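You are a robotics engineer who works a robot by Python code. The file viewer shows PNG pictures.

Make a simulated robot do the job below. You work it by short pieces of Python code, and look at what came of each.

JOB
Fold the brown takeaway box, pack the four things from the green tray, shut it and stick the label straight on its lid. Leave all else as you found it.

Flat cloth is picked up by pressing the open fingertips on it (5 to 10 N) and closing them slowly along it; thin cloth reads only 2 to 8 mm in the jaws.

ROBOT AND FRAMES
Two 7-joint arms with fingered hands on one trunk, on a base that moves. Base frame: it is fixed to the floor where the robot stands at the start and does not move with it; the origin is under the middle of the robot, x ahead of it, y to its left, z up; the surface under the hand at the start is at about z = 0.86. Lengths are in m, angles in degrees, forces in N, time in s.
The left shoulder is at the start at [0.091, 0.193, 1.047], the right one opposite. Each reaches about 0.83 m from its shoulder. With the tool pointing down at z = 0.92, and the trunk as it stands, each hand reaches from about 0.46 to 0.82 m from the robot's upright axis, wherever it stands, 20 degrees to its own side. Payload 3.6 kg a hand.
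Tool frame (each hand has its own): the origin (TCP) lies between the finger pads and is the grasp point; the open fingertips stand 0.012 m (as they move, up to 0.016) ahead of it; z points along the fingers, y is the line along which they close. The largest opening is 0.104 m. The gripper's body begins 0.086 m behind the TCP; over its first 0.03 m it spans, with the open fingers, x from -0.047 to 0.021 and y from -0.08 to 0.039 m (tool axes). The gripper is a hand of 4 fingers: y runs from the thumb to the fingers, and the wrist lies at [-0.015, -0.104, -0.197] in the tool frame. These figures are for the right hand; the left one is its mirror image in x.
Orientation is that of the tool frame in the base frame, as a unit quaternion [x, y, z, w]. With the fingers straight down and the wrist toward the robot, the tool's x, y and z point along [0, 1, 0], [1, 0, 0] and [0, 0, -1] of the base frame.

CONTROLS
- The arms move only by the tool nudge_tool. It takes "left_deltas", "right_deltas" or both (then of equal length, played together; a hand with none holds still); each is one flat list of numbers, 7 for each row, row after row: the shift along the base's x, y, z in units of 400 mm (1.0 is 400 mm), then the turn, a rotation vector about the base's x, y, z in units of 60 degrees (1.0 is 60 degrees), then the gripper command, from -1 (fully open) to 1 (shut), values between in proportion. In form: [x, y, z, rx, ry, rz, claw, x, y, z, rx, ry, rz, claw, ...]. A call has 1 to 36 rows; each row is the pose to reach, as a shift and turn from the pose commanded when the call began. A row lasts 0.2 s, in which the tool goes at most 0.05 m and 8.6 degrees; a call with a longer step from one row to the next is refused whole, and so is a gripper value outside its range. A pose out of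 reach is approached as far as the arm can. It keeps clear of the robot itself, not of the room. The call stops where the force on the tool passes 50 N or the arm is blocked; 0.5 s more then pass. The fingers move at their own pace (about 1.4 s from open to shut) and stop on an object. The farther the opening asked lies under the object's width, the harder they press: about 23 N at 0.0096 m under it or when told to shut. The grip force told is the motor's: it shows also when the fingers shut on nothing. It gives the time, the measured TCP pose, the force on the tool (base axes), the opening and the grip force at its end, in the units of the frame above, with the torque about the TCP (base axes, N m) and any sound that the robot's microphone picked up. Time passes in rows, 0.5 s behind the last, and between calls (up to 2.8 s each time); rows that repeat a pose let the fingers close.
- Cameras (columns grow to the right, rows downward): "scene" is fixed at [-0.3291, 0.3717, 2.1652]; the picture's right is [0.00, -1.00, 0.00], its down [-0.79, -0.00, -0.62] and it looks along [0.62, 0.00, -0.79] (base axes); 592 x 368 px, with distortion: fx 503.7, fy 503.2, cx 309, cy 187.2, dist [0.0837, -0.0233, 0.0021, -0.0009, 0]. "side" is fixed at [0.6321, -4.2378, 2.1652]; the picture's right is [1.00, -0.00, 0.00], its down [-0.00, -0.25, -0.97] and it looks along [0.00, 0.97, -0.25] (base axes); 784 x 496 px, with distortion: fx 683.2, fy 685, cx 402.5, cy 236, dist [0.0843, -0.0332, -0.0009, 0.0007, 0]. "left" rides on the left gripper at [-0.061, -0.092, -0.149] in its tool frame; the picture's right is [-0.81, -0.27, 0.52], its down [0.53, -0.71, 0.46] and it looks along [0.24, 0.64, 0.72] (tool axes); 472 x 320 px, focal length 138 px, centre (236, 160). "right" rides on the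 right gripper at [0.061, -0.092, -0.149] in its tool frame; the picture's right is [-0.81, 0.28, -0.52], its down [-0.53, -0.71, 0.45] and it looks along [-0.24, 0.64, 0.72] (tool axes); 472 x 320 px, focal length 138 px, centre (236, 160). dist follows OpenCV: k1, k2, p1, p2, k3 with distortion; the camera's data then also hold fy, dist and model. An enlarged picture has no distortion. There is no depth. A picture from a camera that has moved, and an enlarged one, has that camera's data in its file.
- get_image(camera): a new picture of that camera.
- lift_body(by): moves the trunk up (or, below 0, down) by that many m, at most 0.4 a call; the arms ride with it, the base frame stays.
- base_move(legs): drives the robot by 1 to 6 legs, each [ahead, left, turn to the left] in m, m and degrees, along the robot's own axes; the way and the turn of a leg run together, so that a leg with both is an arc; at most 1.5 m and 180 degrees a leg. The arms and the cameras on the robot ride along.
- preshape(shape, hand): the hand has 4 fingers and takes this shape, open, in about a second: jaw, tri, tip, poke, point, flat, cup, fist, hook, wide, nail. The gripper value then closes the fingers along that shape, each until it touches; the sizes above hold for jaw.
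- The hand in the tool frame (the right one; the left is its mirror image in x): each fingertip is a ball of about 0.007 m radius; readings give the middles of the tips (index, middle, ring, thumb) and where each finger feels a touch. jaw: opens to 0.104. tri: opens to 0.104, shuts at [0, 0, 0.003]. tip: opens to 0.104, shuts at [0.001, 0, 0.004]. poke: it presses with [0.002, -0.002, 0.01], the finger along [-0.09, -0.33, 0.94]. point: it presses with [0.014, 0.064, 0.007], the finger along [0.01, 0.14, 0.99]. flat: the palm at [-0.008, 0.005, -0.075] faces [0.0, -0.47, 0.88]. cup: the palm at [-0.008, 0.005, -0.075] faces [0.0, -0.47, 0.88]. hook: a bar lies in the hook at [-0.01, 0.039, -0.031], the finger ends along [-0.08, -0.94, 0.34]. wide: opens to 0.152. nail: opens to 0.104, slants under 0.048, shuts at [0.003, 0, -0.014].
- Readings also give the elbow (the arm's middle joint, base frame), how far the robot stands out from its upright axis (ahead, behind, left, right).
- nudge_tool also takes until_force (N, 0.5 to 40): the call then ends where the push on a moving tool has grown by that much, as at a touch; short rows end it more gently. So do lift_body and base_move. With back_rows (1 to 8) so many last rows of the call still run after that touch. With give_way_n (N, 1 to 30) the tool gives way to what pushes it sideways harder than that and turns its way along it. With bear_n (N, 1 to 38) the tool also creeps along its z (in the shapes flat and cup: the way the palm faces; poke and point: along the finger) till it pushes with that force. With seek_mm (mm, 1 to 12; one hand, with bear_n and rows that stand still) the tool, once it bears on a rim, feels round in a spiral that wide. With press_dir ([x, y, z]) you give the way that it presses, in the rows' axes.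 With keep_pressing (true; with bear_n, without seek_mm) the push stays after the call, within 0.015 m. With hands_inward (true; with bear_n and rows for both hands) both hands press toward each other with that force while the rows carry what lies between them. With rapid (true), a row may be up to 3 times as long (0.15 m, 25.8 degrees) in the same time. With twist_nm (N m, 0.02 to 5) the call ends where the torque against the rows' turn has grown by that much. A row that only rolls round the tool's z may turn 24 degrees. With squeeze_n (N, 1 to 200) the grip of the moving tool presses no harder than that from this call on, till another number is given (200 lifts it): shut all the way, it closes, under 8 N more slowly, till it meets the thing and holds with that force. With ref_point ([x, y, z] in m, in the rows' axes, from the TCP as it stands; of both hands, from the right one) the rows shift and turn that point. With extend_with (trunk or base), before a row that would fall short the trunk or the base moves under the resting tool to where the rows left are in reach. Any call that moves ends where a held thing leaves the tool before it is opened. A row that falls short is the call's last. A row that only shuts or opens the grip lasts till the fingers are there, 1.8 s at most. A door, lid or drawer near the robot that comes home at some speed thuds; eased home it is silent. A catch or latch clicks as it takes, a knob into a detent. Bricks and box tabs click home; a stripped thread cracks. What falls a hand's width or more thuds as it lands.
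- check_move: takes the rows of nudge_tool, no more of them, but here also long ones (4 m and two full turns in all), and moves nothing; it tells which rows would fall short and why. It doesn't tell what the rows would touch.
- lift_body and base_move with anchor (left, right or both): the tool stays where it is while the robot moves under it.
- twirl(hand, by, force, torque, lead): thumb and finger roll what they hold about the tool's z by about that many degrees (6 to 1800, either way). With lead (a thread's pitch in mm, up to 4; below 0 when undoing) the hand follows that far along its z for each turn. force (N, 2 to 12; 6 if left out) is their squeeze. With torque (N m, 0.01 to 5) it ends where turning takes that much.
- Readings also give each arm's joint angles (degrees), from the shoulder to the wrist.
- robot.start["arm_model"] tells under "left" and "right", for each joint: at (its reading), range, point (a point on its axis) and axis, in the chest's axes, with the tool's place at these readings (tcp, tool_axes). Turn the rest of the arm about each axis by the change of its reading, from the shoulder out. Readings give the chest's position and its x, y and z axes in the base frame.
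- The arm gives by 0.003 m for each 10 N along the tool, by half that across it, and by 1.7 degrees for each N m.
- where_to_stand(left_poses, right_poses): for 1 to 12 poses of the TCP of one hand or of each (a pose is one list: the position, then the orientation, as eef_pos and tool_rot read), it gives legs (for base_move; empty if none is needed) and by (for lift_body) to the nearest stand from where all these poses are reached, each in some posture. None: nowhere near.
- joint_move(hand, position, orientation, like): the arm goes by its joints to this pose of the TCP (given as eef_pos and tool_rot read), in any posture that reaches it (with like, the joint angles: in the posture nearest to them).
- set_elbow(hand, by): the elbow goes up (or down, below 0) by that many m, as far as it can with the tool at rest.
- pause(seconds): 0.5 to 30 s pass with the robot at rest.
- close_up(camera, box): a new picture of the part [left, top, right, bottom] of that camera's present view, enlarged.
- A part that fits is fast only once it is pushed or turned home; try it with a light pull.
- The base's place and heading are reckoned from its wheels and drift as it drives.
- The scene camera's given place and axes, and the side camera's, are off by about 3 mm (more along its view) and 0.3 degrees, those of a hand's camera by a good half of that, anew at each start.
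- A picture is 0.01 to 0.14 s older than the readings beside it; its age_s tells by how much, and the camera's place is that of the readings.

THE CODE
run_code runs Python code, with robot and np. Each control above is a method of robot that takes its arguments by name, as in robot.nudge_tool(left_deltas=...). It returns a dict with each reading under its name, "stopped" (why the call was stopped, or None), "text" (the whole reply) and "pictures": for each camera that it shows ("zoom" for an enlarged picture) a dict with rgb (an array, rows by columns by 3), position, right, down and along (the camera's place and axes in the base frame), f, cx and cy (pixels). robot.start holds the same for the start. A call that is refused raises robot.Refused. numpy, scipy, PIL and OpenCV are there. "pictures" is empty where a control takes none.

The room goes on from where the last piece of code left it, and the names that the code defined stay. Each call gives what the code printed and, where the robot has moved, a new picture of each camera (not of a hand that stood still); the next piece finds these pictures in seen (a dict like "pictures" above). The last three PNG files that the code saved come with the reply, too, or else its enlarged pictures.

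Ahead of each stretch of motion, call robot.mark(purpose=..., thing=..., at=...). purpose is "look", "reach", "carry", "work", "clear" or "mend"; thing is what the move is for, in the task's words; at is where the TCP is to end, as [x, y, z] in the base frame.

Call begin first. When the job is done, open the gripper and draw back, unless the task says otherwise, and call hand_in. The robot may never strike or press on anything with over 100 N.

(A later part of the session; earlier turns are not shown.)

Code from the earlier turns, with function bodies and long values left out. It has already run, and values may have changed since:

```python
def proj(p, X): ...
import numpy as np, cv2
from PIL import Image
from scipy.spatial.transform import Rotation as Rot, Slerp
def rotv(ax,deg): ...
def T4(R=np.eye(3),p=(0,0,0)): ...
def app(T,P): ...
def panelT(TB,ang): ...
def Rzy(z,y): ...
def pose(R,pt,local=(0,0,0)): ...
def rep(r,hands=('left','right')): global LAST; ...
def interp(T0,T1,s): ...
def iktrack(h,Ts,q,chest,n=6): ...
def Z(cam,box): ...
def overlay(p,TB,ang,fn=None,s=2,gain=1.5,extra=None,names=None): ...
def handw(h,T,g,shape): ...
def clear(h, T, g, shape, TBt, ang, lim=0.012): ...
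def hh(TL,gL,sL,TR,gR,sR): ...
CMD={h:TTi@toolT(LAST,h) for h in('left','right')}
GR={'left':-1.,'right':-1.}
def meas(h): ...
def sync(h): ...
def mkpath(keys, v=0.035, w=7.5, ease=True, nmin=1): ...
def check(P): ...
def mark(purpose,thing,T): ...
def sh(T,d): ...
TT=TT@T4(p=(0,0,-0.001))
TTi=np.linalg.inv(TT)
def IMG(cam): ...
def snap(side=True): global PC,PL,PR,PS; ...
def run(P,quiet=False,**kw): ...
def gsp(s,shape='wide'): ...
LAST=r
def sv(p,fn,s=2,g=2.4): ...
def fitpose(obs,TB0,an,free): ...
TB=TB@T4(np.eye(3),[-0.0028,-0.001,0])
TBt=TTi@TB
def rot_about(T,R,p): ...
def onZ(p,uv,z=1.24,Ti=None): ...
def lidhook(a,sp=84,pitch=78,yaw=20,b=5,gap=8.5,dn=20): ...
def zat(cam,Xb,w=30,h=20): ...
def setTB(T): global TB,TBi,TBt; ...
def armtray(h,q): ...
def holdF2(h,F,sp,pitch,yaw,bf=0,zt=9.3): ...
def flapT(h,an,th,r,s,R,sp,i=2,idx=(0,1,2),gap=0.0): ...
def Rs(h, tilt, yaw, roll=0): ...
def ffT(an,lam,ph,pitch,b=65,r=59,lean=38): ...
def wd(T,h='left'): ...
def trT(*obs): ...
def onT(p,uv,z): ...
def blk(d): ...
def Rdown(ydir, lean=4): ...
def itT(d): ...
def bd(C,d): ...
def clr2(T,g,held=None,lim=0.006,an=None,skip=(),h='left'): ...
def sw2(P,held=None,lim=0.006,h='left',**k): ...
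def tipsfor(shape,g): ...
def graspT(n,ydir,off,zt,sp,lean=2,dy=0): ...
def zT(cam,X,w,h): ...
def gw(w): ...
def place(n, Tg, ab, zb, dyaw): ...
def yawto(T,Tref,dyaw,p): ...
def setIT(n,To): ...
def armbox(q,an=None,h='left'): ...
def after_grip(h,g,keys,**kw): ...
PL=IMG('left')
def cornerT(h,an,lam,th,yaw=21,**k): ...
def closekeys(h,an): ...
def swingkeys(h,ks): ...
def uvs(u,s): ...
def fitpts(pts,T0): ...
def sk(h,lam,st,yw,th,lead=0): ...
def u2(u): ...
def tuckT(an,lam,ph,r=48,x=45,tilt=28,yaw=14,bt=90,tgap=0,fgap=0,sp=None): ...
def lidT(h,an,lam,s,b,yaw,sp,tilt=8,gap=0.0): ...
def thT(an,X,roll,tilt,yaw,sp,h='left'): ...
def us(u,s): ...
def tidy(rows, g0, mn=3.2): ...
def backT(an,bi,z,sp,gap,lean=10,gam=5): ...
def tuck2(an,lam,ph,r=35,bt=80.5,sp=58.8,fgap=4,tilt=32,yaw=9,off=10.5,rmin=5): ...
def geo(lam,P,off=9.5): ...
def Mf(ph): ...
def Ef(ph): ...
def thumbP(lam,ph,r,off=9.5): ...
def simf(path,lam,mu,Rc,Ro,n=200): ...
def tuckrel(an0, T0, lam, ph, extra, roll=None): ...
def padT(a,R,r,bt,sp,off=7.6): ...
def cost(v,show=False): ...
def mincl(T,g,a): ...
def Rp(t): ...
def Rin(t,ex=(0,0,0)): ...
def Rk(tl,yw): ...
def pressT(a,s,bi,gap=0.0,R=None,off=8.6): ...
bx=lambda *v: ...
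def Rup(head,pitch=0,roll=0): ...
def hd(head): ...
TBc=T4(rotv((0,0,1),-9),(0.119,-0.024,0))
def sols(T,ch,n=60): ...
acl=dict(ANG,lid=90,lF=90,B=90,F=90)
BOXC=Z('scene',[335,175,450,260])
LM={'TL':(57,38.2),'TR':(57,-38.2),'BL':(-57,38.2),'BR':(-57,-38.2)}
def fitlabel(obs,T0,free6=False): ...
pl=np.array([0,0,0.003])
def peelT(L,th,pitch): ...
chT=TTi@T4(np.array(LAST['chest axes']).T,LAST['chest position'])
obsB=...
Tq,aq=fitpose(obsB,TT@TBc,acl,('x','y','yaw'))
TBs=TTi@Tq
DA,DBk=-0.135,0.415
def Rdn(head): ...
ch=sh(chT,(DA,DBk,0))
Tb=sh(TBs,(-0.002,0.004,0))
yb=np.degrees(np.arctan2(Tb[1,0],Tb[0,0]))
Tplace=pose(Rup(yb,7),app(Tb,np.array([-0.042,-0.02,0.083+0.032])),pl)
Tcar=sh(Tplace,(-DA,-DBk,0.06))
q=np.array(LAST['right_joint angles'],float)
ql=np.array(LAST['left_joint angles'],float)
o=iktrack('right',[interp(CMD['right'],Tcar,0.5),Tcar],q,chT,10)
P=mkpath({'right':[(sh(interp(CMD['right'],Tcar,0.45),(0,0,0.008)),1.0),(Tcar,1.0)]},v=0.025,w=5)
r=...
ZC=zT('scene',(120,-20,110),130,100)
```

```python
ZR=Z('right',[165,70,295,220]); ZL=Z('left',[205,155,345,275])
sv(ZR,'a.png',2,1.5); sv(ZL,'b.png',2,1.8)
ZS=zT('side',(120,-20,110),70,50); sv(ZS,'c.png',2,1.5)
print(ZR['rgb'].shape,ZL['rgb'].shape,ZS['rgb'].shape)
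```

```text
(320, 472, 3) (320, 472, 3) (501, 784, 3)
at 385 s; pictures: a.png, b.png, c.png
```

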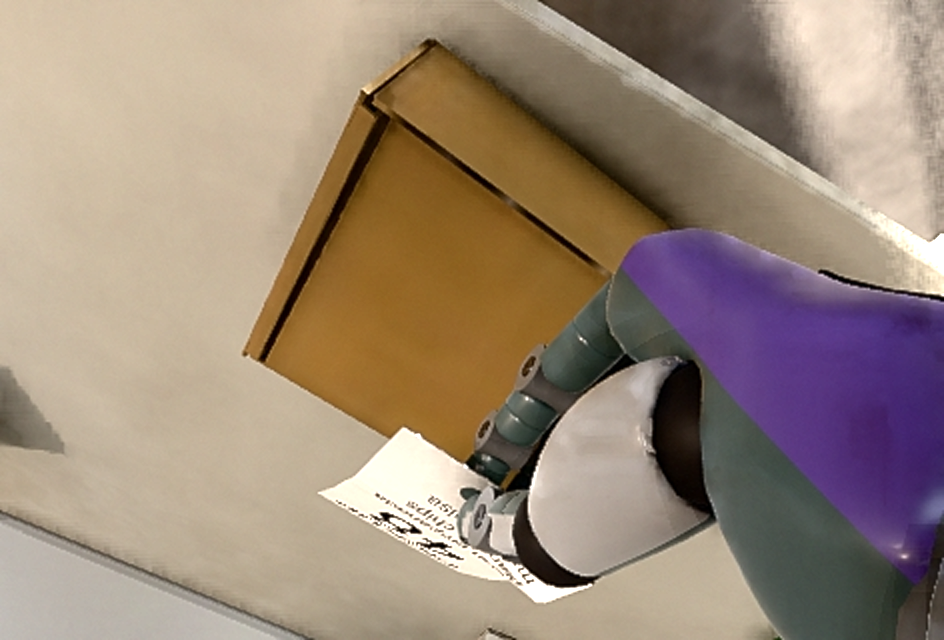

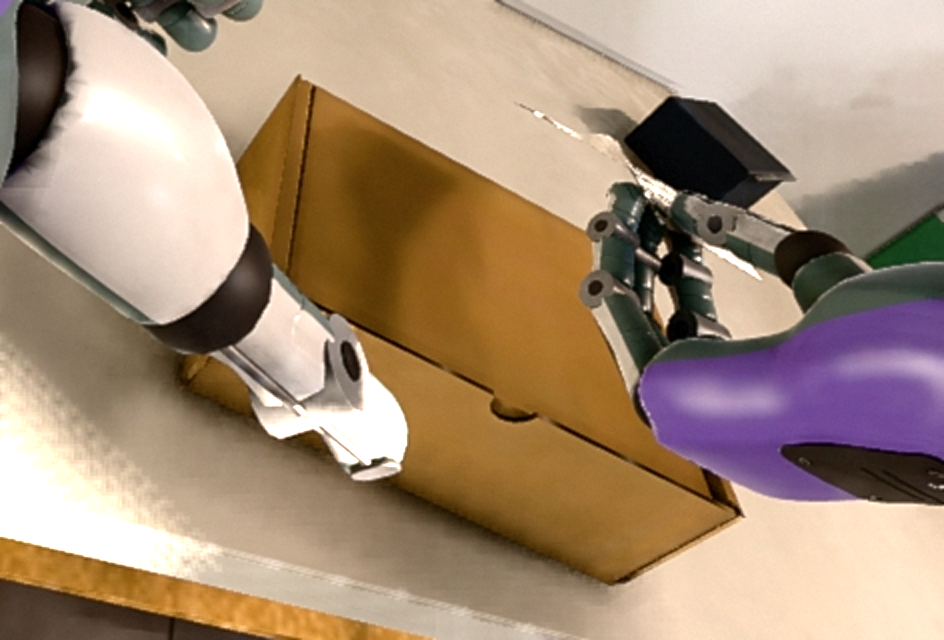

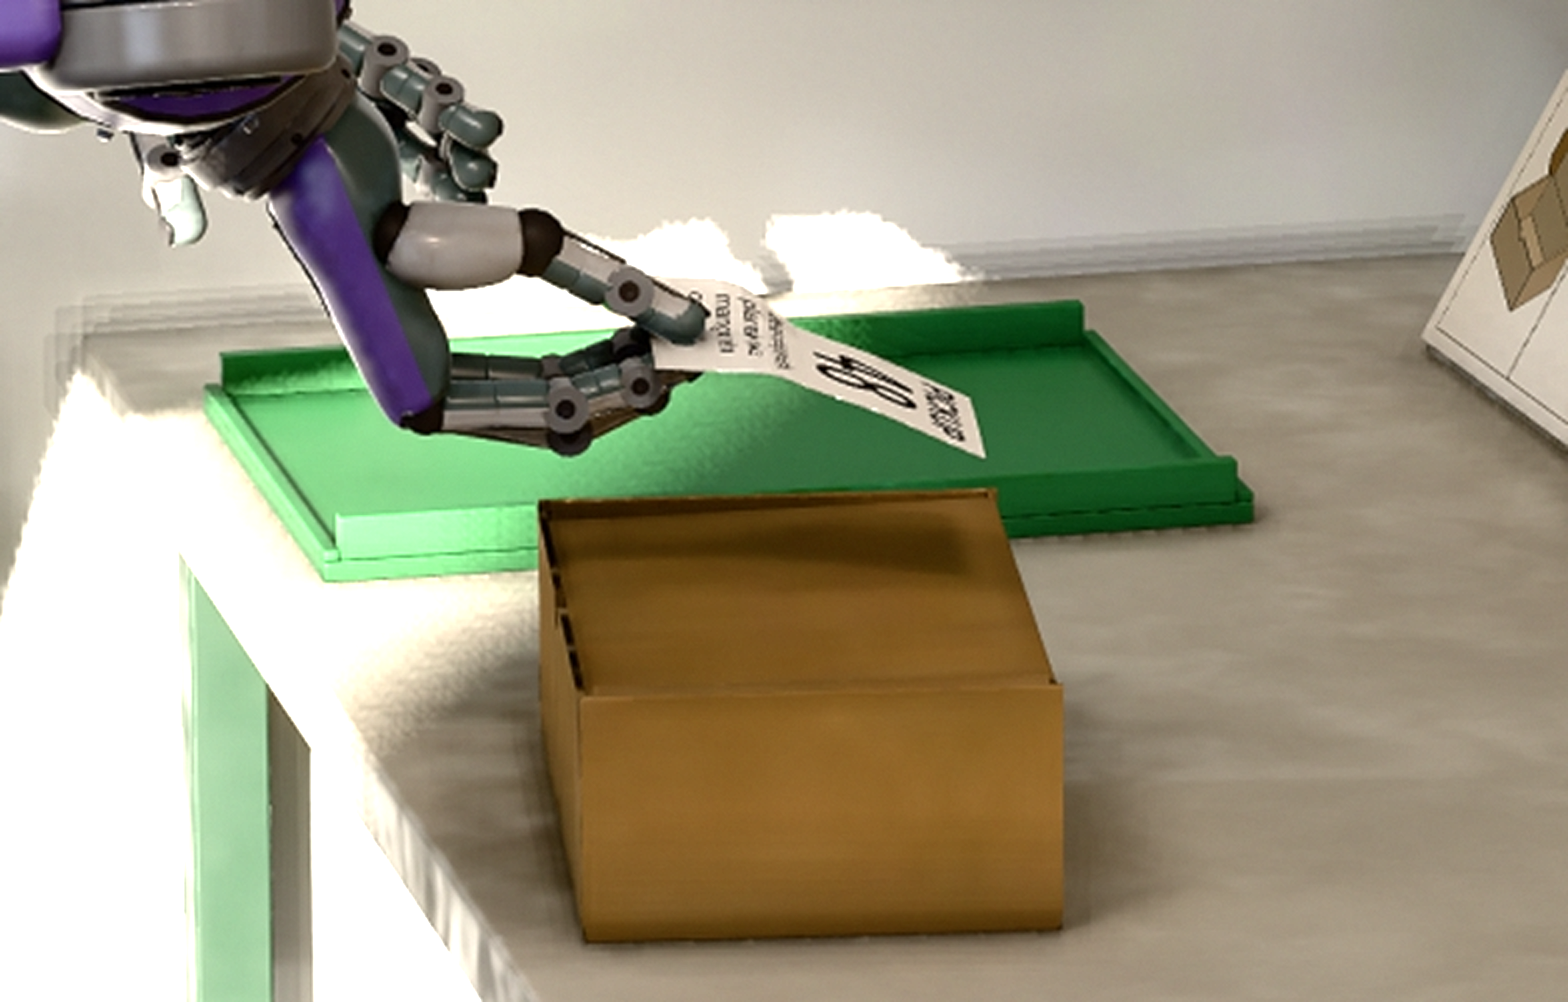

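```python
print(panelT(TB,acl).keys())
B0=list(panelT(TB,acl).keys())[0]
obsH=[(ZR,B0,(78.4,-121.3,83),(243,355)),(ZR,B0,(-78.4,-121.3,83),(362,91)),(ZR,B0,(-78.4,-121.3,0),(432,39)),
      (ZL,B0,(78.4,121.3,83),(299,75)),(ZL,B0,(-78.4,121.3,0),(183,380)),(ZL,B0,(-78.4,-121.3,0),(612,584)),(ZL,B0,(-78.4,-121.3,83),(744,515))]
TH,_=fitpose(obsH,TT@Tb,acl,['x','y','yaw'])
TH1,_=fitpose(obsH[:3],TT@Tb,acl,['x','y','yaw'])
TH2,_=fitpose(obsH[3:],TT@Tb,acl,['x','y','yaw'])
obsC=[(ZC,B0,(78.4,121.3,83),(261,285)),(ZC,B0,(78.4,-121.3,83),(850,241)),(ZC,B0,(-78.4,121.3,83),(319,602)),(ZC,B0,(-78.4,121.3,0),(304,718))]
TC,_=fitpose(obsC,TT@Tb,acl,['x','y','yaw'])
obsS=[(ZS,B0,(78.4,-121.3,83),(1062,684)),(ZS,B0,(78.4,-121.3,0),(1062,929)),(ZS,B0,(-78.4,-121.3,0),(584,942)),(ZS,B0,(-78.4,-121.3,83),(581,696)),(ZS,B0,(-78.4,121.3,83),(538,502)),(ZS,B0,(78.4,121.3,83),(997,489))]
TS,_=fitpose(obsS,TT@Tb,acl,['x','y','yaw'])
TCS,_=fitpose(obsS+obsC,TT@Tb,acl,['x','y','z','yaw'])
print('TR',trT((ZC,(727,198)),(ZS,(986,458))), trT((ZC,(727,198)),(ZR,(318,492))), trT((ZS,(986,458)),(ZR,(318,492))))
print('TL',trT((ZC,(537,210)),(ZS,(971,398))), trT((ZC,(537,210)),(ZL,(516,103))))
print('BR',trT((ZC,(800,373)),(ZS,(655,368))), trT((ZC,(800,373)),(ZR,(403,428))), trT((ZL,(762,279)),(ZR,(403,428))))
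```

```text
dict_keys(['base', 'F', 'B', 'FL', 'FR', 'BL', 'BR', 'lid', 'lL', 'lR', 'lF', 'oL', 'sL', 'iL', 'oR', 'sR', 'iR'])
{} pos [122.7 -20.7   0. ] rot [ 0.    0.   -7.81] res [-1.  -0.1 -0.4 -0.9  0.  -2.3  0.5 -2.5 -1.6  1.3 -0.3 -0.3 -0.9 -1.7]
{} pos [123.8 -20.    0. ] rot [ 0.    0.   -7.85] res [-0.5  0.8  0.   0.5  0.4 -0.9]
{} pos [122.4 -21.6   0. ] rot [ 0.    0.   -8.01] res [ 1.5 -2.1 -1.   1.4  0.4  0.6 -0.2 -0.9]
{} pos [121.4 -23.2   0. ] rot [ 0.    0.   -8.43] res [ 0.7 -1.7  0.1 -0.9 -0.6  2.  -0.3  0.4]
{} pos [120.6 -20.6   0. ] rot [ 0.    0.   -8.11] res [ 0.8  0.   0.7  0.3 -0.8  0.4 -0.5  0.1 -0.4 -0.9  0.2 -0.3]
{} pos [120.5 -22.8   0.7] rot [ 0.    0.   -8.31] res [ 0.8  0.   0.8  0.4 -0.9  0.2 -0.6 -0.   0.4 -1.1  1.1 -0.3  0.6 -1.1  0.1 -0.8 -0.4  2.6 -0.1  1. ]
TR (array([170.3, -87.5, 142.6]), array([0.2, 0.2])) (array([166.8, -84.6, 147. ]), array([1., 1.])) (array([171.4, -84.2, 142.4]), array([1., 1.]))
TL (array([182.4, -13. , 142.8]), array([0.1, 0.1])) (array([184.4, -13.6, 140.3]), array([0.5, 0.5]))
BR (array([ 63.5, -71. , 175. ]), array([0.1, 0.1])) (array([ 58.4, -67.7, 183.1]), array([0.3, 0.3])) (array([ 65. , -67.6, 176.3]), array([1.2, 1.2]))
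at 385 s; pictures: none, as the robot has not moved
```

```python
Z1=Z('right',[226,222,256,250]); 
im=Z1['rgb'][::-1,::-1].copy(); Image.fromarray(im).resize((944,640),Image.BICUBIC).save('a.png')
Z2=Z('left',[196,106,236,138]); sv(Z2,'b.png',2,1.2)
p=IMG('scene'); sv(p,'c.png',2,1.4)
```

```text
at 385 s; pictures: a.png, b.png, c.png
```

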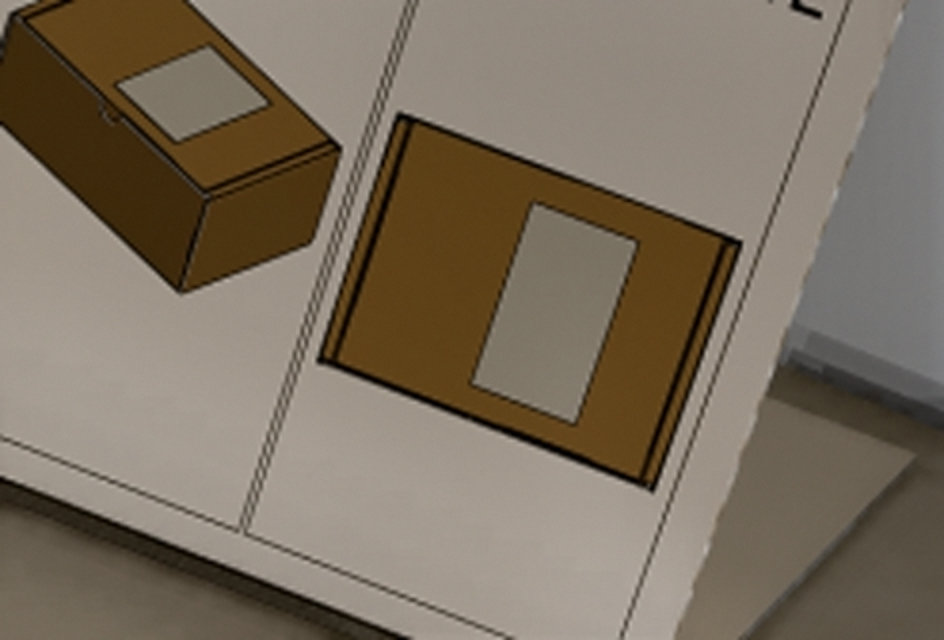

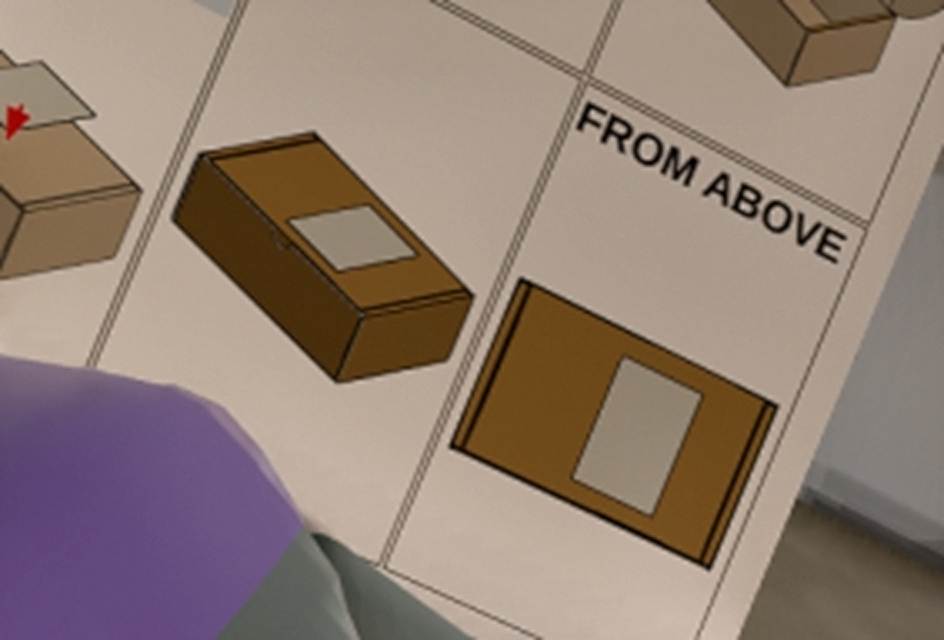

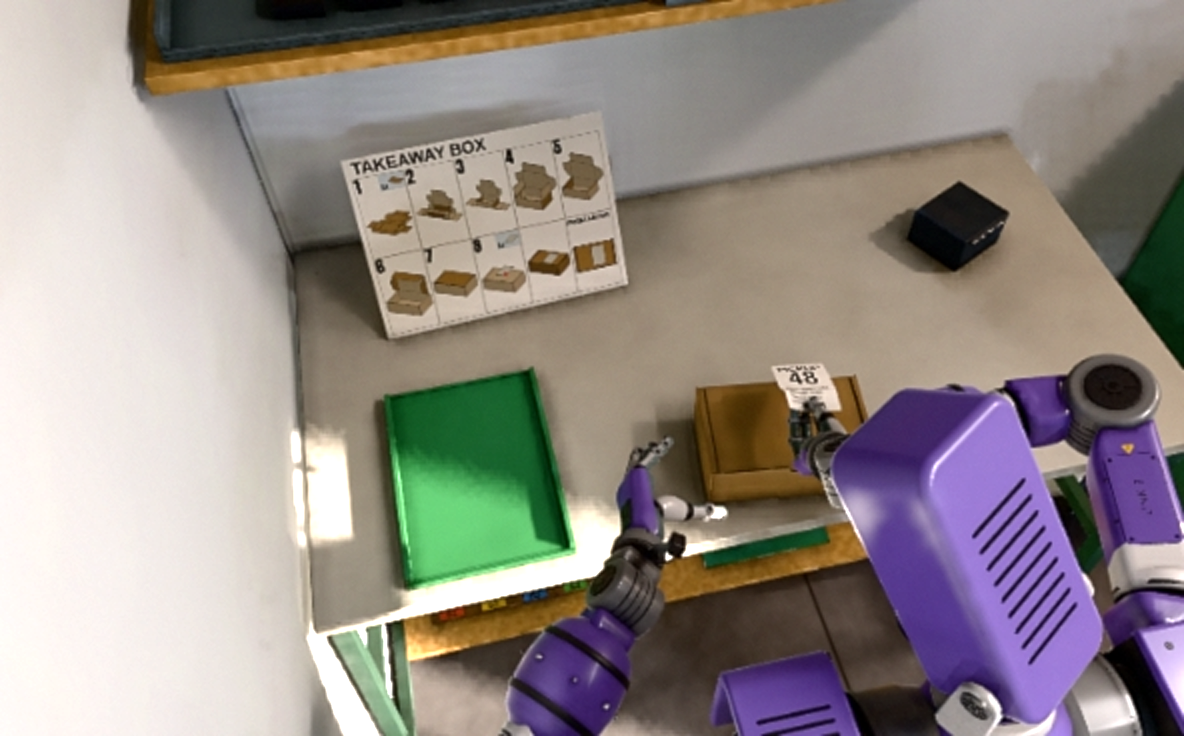

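```python
H=cv2.getPerspectiveTransform(np.float32([(400,113),(742,241),(654,491),(318,360)]),np.float32([(78.4,121.3),(78.4,-121.3),(-78.4,-121.3),(-78.4,121.3)]))
q=cv2.perspectiveTransform(np.float32([[(533,202),(638,241),(577,424),(471,383)]]),H)[0]; print(q.round(1),q.mean(0))
H=cv2.getPerspectiveTransform(np.float32([(521,278),(778,406),(711,570),(450,446)]),np.float32([(78.4,121.3),(78.4,-121.3),(-78.4,-121.3),(-78.4,121.3)]))
q=cv2.perspectiveTransform(np.float32([[(623,356),(703,395),(653,517),(572,478)]]),H)[0]; print(q.round(1),q.mean(0))
Tb=T4(rotv((0,0,1),-8.0),np.array([122.8,-21,0])/1e3); setTB(TT@Tb); yb=-8.0
print('right in box frame',(app(np.linalg.inv(TBt),CMD['right'][:3,3])*1e3).round(1),(app(np.linalg.inv(TBt),meas('right')[:3,3])*1e3).round(1))
print(Rot.from_matrix(CMD['right'][:3,:3]@Rup(0,0).T).as_euler('ZYX',degrees=True))
print(Rot.from_matrix(meas('right')[:3,:3]@Rup(0,0).T).as_euler('ZYX',degrees=True))
print(LAST['text'])
a2=dict(acl); a2['lid']=91.5
for dz in (-45,-52,-56,-60,-64):
    T=sh(CMD['right'],(0,0,dz/1e3)) if False else CMD['right'].copy(); T[2,3]+=dz/1e3
    print(dz,clear('right',T,1,'jaw',TBt,a2,0.02))
```

```text
[[ 56.7  17.4]
 [ 57.  -56.9]
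 [-57.7 -58.4]
 [-57.7  17.7]] [ -0.4422 -20.0549]
[[ 57.   17.9]
 [ 57.5 -57.6]
 [-58.3 -57.8]
 [-58.1  18.1]] [ -0.4749 -19.8697]
right in box frame [-42.1 -19.2 174.2] [-42.1 -19.2 174.2]
[-8.517   6.6605 -0.0373]
[-8.517   6.6605 -0.0373]
time_s: 385.1
left_eef_pos: [0.371, 0.2909, 1.0466]
left_tool_rot: [0.409, 0.741, -0.205, 0.492]
left_wrist_force: [0.4, 0.5, -0.1]
left_ft_torque: [-0.03, 0.0, 0.02]
left_grip_width: 0.1032
left_gripper_force: 0.1
left_shape: jaw
left_fingertips: [[-0.0064, 0.0588, 0.0035], [0.0101, 0.059, 0.0041], [0.0279, 0.0598, -0.0003], [-0.0002, -0.0595, 0.0024]]
left_joint angles: [27.0, 65.8, -12.7, 136.0, 28.0, -33.6, 108.2]
left_elbow: [-0.0799, 0.5118, 1.0685]
right_eef_pos: [0.4912, 0.1168, 1.0352]
right_tool_rot: [0.552, -0.503, 0.448, -0.491]
right_wrist_force: [0.0, 0.1, -0.7]
right_ft_torque: [-0.01, 0.0, 0.02]
right_grip_width: 0.0002
right_gripper_force: 7.8
right_shape: jaw
right_fingertips: [[0.0052, 0.0049, 0.0033], [-0.0114, 0.0059, 0.0029], [-0.0272, 0.0008, 0.0007], [-0.0009, -0.0062, 0.0019]]
right_touch: [[0.0046, -0.0005, 0.0025], [-0.0122, 0.0007, 0.003], -, [-0.0009, -0.0004, 0.0015]]
right_joint angles: [122.8, 21.5, -105.4, 114.3, 45.8, -86.9, -73.1]
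right_elbow: [0.3536, -0.1611, 1.2313]
trunk travel left (down, up): [-0.433, 0.103]
robot x, y, heading: [-0.0658, 0.0294, 13.3]
stands out: [0.577, 0.26, 0.552, 0.343]
chest position: [-0.0198, 0.0386, 1.2097]
chest axes: [[0.8805, 0.2078, -0.4261], [-0.2298, 0.9732, -0.0003], [0.4146, 0.0982, 0.9047]]
-45 F:mid+5 F:prox+5 lF:mid+9 lF:prox+9 lid:mid+9 lid:prox+9
-52 F:mid-2 F:prox-2 lF:mid+2 lF:prox+2 lid:mid+2 lid:prox+2
-56 F:mid-6 F:prox-6 lF:mid-1 lF:prox-1 lid:mid-1 lid:prox-1 lid:tip1+18 lid:tip2+19 lid:tip0+20
-60 F:mid-8 F:prox-8 lF:mid-5 lF:prox-5 lid:mid-5 lid:prox-5 lid:tip1+14 lid:tip2+15 lid:tip0+16
-64 F:mid-9 F:prox-9 lF:mid-6 lF:prox-6 lid:mid-6 lid:prox-6 lid:tip1+10 lid:tip2+11 lid:tip0+12
at 385 s; pictures: none, as the robot has not moved
```

```python
chT=TTi@T4(np.array(LAST['chest axes']).T,LAST['chest position'])
print([ (j['range']) for j in robot.start['arm_model']['right']['joints']] if 'joints' in robot.start['arm_model']['right'] else robot.start['arm_model']['right'])
pl=(0,0,0.003)
qR=np.array(LAST['right_joint angles'])
for pit,z in ((7,127),(12,123),(16,120),(20,117),(25,113),(30,110)):
    T=pose(Rup(-7.9,pit),bx(-40,-20,z),pl)
    o=iktrack('right',[T],qR,chT,8)[0]
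    print(pit,z,o[0].round(0),np.round(o[1],4),clear('right',T,1,'jaw',TBt,a2,0.012))
    P=mkpath({'right':[T]}); check(P)
```

```text
{'at': [132.87, 30.37, -56.56, 114.28, -107.91, 114.93, -107.66], 'range': [[-66.0, 170.0], [-23.0, 147.0], [-147.0, 147.0], [2.0, 144.0], [-164.0, 164.0], [-115.0, 115.0], [-172.0, 172.0]], 'point': [[0.02, -0.1246, 0.0], [0.02, -0.1926, 0.0], [0.0792, -0.2399, 0.0549], [0.2154, -0.3294, 0.2033], [0.2019, -0.2545, 0.2629], [0.1393, -0.0853, 0.339], [0.1918, -0.0853, 0.3225]], 'axis': [[0.0, -1.0, 0.0], [0.6803, 0.0, -0.733], [0.6324, -0.5056, 0.5869], [-0.7719, -0.4754, 0.4221], [-0.3198, 0.8642, 0.3885], [-0.2855, 0.3031, -0.9092], [0.9541, 0.0, -0.2996]], 'slides': [False, False, False, False, False, False, False], 'tcp': [0.339, -0.0703, 0.2393], 'tool_axes': [[0.0, 1.0, -0.0002], [0.8134, 0.0002, 0.5816], [0.5816, -0.0002, -0.8134]]}
7 127 [ 118.   21. -109.  113.   40.  -85.  -70.] 0.0001 F:mid+3 F:prox+3 lF:mid+8 lF:prox+8 lid:mid+8 lid:prox+8
3 rows: ['every row is in reach']
12 123 [ 118.   22. -107.  112.   46.  -83.  -74.] 0.0001 F:mid+4 F:prox+4 lF:mid+8 lF:prox+8 lid:mid+8 lid:prox+8
3 rows: ['every row is in reach']
16 120 [ 118.   22. -106.  110.   51.  -82.  -77.] 0.0001 F:mid+4 F:prox+4 lF:mid+9 lF:prox+9 lid:mid+9 lid:prox+9
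3 rows: ['every row is in reach']
20 117 [ 119.   22. -104.  108.   55.  -80.  -80.] 0.0 F:mid+5 F:prox+5 lF:mid+9 lid:mid+9 lF:prox+10 lid:prox+10
3 rows: ['every row is in reach']
25 113 [ 118.   22. -103.  105.   61.  -80.  -85.] 0.0 F:mid+4 F:prox+6 lF:mid+9 lid:mid+9 lF:prox+11 lid:prox+11
4 rows: ['every row is in reach']
30 110 [ 118.   22. -101.  102.   67.  -79.  -89.] 0.0 F:mid+5 F:prox+8 lF:mid+9 lid:mid+9
5 rows: ['every row is in reach']
at 385 s; pictures: scene, side
```

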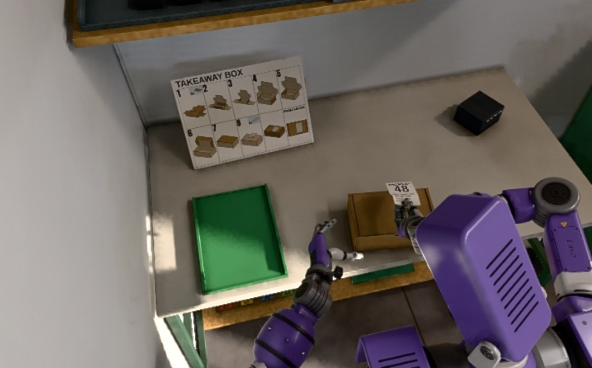

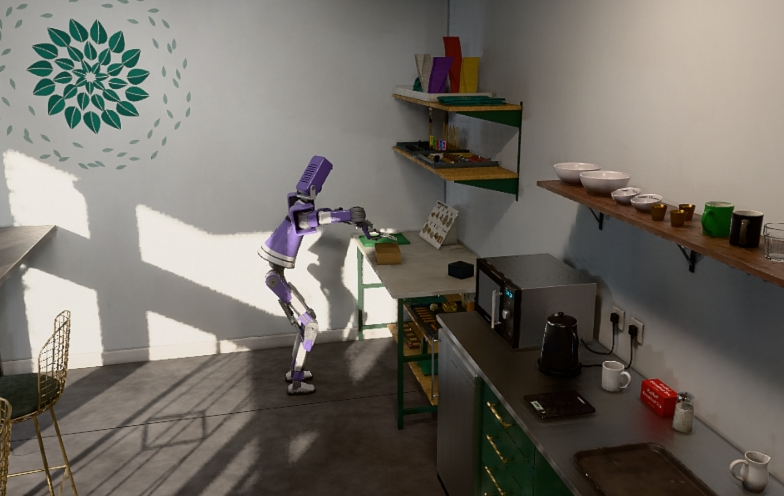

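```python
qL=np.array(LAST['left_joint angles'])
Thov=pose(Rup(-7.87,14),bx(-36.8,-21.2,133),pl); Tplace=pose(Rup(-7.87,14),bx(-36.5,-21.2,121.5),pl)
print(clear('right',Tplace,1,'jaw',TBt,a2,0.012))
for hd_ in (-45,-55,-65,-75,-85,-98):
    R=Rdn(hd_)
    Ts=[pose(R,bx(*p)) for p in ((35,60,150),(42,-20,110),(42,-20,93),(-42,-20,90),(-42,-42,90),(42,-42,93),(42,4,93),(-42,4,90))]
    o=iktrack('left',Ts,qL,chT,8)
    print(hd_,'hh',hh(Ts[0],gsp(24,'jaw'),'jaw',Thov,1,'jaw'),hh(Ts[2],gsp(24,'jaw'),'jaw',Tplace,1,'jaw'))
    for i in (0,2,3,4,5,7): print('   ',o[i][0].round(0),round(float(o[i][1]),4), (np.array(o[i][2])*1e3).round(0) if np.ndim(o[i][2])==1 else (np.array(o[i][2])[3]*1e3).round(0))
```

```text
F:mid+3 F:prox+3 lF:mid+7 lF:prox+7 lid:mid+7 lid:prox+7
-45 hh 77(cam,wrist) 38(cam,cuff)
    [103.  22. -67.  70.  74. -66.  -1.] 0.0001 [-120.  294.  290.]
    [100.  11. -71.  62.  67. -60.   4.] 0.0 [-113.  234.  267.]
    [ 96.  23. -73.  91.  59. -64.  22.] 0.0002 [-131.  296.  250.]
    [ 96.  19. -74.  90.  58. -65.  24.] 0.0 [-126.  279.  250.]
    [100.   8. -72.  61.  66. -59.   5.] 0.0 [-112.  217.  269.]
    [ 95.  26. -72.  92.  61. -64.  19.] 0.0002 [-137.  314.  250.]
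-55 hh 77(tip0,tip2) 42(cam,cuff)
    [104.  21. -67.  64.  82. -67. -16.] 0.0 [-118.  287.  295.]
    [101.  10. -71.  57.  77. -59. -13.] 0.0 [-112.  228.  272.]
    [ 97.  23. -74.  88.  68. -61.   7.] 0.0002 [-130.  298.  255.]
    [ 97.  20. -74.  86.  67. -62.  10.] 0.0 [-125.  281.  255.]
    [101.   7. -71.  55.  76. -59. -11.] 0.0001 [-110.  212.  274.]
    [ 96.  26. -73.  89.  70. -61.   5.] 0.0002 [-136.  315.  255.]
-65 hh 75(tip0,tip2) 48(thb,tht)
    [106.  18. -67.  56.  90. -69. -32.] 0.0 [-114.  274.  300.]
    [102.   7. -70.  49.  86. -62. -30.] 0.0 [-110.  215.  278.]
    [ 98.  22. -74.  83.  78. -61.  -8.] 0.0 [-128.  294.  259.]
    [ 98.  19. -74.  82.  76. -60.  -6.] 0.0 [-123.  278.  259.]
    [102.   4. -71.  47.  85. -61. -28.] 0.0001 [-109.  198.  280.]
    [ 97.  25. -72.  84.  79. -61. -11.] 0.0 [-134.  311.  258.]
-75 hh 73(tip0,tip2) 52(thb,tht)
    [107.  15. -66.  47.  96. -74. -47.] 0.0001 [-109.  255.  308.]
    [104.   3. -69.  38.  93. -66. -47.] 0.0 [-108.  191.  287.]
    [ 98.  21. -73.  78.  86. -63. -23.] 0.0 [-125.  286.  260.]
    [ 99.  18. -73.  77.  85. -62. -21.] 0.0 [-121.  270.  261.]
    [104.  -0. -69.  36.  92. -65. -47.] 0.0001 [-109.  174.  289.]
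    [ 98.  24. -72.  79.  87. -64. -26.] 0.0 [-130.  302.  259.]
-85 hh 70(mid,tip2) 56(thb,tht)
    [110.   9. -66.  33. 100. -80. -63.] 0.0001 [-104.  223.  321.]
    [108.  -9. -67.  11. 100. -74. -72.] 0.0009 [-114.  129.  314.]
    [ 99.  18. -72.  72.  93. -67. -38.] 0.0 [-121.  273.  262.]
    [ 99.  15. -72.  70.  92. -66. -36.] 0.0 [-118.  258.  263.]
    [108. -11. -67.  11.  99. -72. -70.] 0.0031 [-117.  118.  314.]
    [110. -13. -67.   3. 103. -83. -80.] 0.0818 [-120.  103.  326.]
-98 hh 66(mid,tip2) 57(prox,tht)
    [114.  -1. -67.  11. 104. -89. -85.] 0.0104 [-105.  169.  344.]
    [108.  -9. -62.  11.  97. -80. -83.] 0.02 [-113.  129.  315.]
    [ 96.  13. -64.  62.  93. -78. -55.] 0.0 [-118.  244.  252.]
    [ 97.  10. -64.  61.  93. -77. -54.] 0.0 [-116.  228.  254.]
    [108. -11. -61.  11.  95. -79. -81.] 0.0221 [-116.  119.  315.]
    [110. -12. -57.   3.  93. -88. -90.] 0.0576 [-118.  111.  329.]
at 385 s; pictures: none, as the robot has not moved
```

```python
RL=Rdn(-53); gT=gsp(22,'jaw'); print(gT)
Trdy=pose(RL,bx(40,88,140))
Tmid=interp(CMD['left'],Trdy,0.55); Tmid[2,3]+=0.008
P=mkpath({'left':[(Tmid,0.0),(Trdy,gT)],'right':[interp(CMD['right'],Thov,0.6),Thov]},v=0.03,w=7.5)
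check(P)
for (TL_,gl),(TR_,gr) in list(zip(P['left'],P['right']))[::2]+[(P['left'][-1],P['right'][-1])]:
    C,r,Lb=handw('left',TL_,gl,'jaw'); Cb=app(np.linalg.inv(TBt),C)
    q=np.maximum(0,np.maximum(np.array([-55,-60,85])/1e3-Cb,Cb-np.array([60,22,190])/1e3)); d=np.linalg.norm(q,axis=1)-r
    print(hh(TL_,gl,'jaw',TR_,gr,'jaw'),'label',round(d.min()*1e3),clear('left',TL_,gl,'jaw',TBt,a2,0.02),'|',clear('right',TR_,gr,'jaw',TBt,a2,0.012))
im=overlay(ZC,TB,a2,None,2,1.5,names=['lid'])
C,r,Lb=handw('left',Trdy,gT,'jaw'); u=proj(ZC,app(TT,C))*2
for (x,y),rr in zip(u,r): cv2.circle(im,(int(x),int(y)),int(rr*ZC['f']/1.45*2),(0,255,0),1)
lab=np.array([bx(57,18,88),bx(57,-58,88),bx(-45,-58,133),bx(-45,18,133)]); cv2.polylines(im,[(proj(ZC,app(TT,lab))*2).astype(np.int32)],True,(255,0,255),1)
Image.fromarray(im).save('a.png')
```

```text
0.8647342995169083
14 rows: ['every row is in reach']
111(tht,palm) label 158  | 
104(tht,palm) label 129  | 
102(tht,palm) label 105  | 
100(tip0,tip2) label 86  | 
90(tip0,tip2) label 70  | 
87(tip0,tip2) label 52  | 
93(tip0,tip2) label 32  | 
95(tip0,tip2) label 27  |
at 385 s; pictures: scene, side, a.png
```

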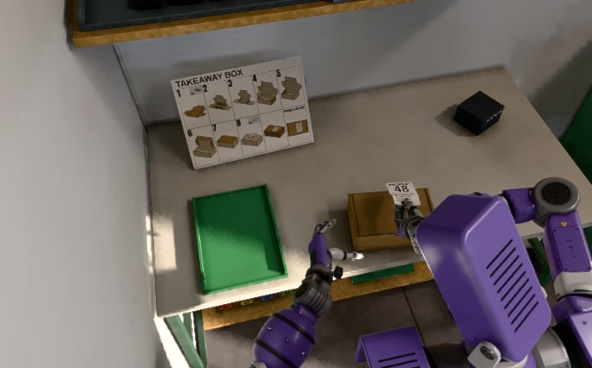

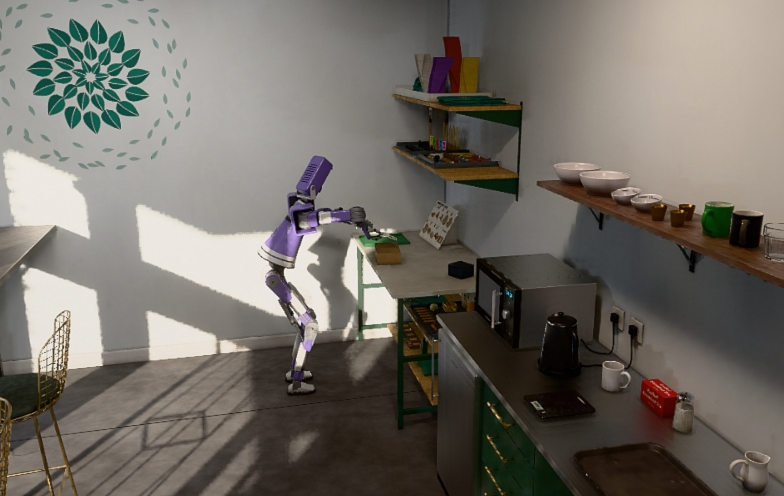

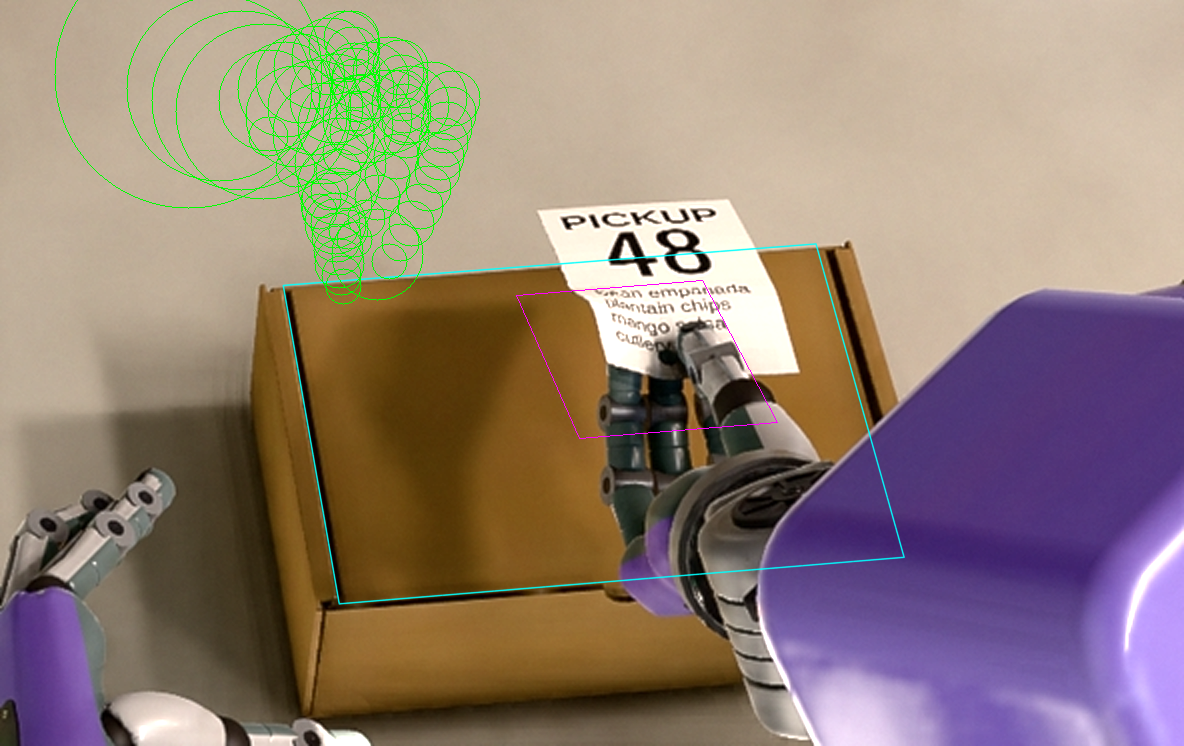

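```python
Trdy=pose(RL,bx(42,70,140))
Tmid=interp(CMD['left'],Trdy,0.55); Tmid[2,3]+=0.008
P=mkpath({'left':[(Tmid,0.0),(Trdy,gT)],'right':[interp(CMD['right'],Thov,0.6),Thov]},v=0.03,w=7.5)
mark('carry','label',Thov)
r=run(P)
ZC=zT('scene',(120,-20,110),130,100); ZS=zT('side',(120,-20,110),70,50)
u=proj(IMG('left'),app(TT,bx(10,-20,100))); ZL=Z('left',[int(u[0]-70),int(u[1]-50),int(u[0]+70),int(u[1]+50)])
sv(ZC,'a.png',2,1.5); sv(ZS,'b.png',2,1.4); sv(ZL,'c.png',2,1.5)
```

```text
t 388.5 stopped: None
left T-pos [174.1  42.3 140.7] F [ 0.6 -0.1  0.2] w 0.0083 gf 0.1 q [102.1, 20.0, -63.5, 61.4, 79.2, -67.4, -17.4] elb [-119.  283.  286.]
right T-pos [ 80.7 -37.3 134. ] F [-0.3 -0.8  1.1] w 0.0001 gf 7.5 q [119.3, 22.7, -105.3, 110.8, 49.3, -81.9, -77.0] elb [-123. -279.  353.]
  | right_touch: [[0.0056, -0.0003, 0.0032], [-0.0129, 0.0, 0.003], -, [-0.0021, 0.0002, 0.0021]]
  | left joints allow a turn about the tool's z of: [30.0, -120.0]
  | right joints allow a turn about the tool's z of: [260.0, -110.0]
  err left [-0.1 -0.1  0.7] [-0.2  0.3 -0.1]
  err right [ 0.2 -0.8  0.3] [0.2 0.  0.2]
at 389 s; pictures: scene, right, left, side, a.png, b.png, c.png
```

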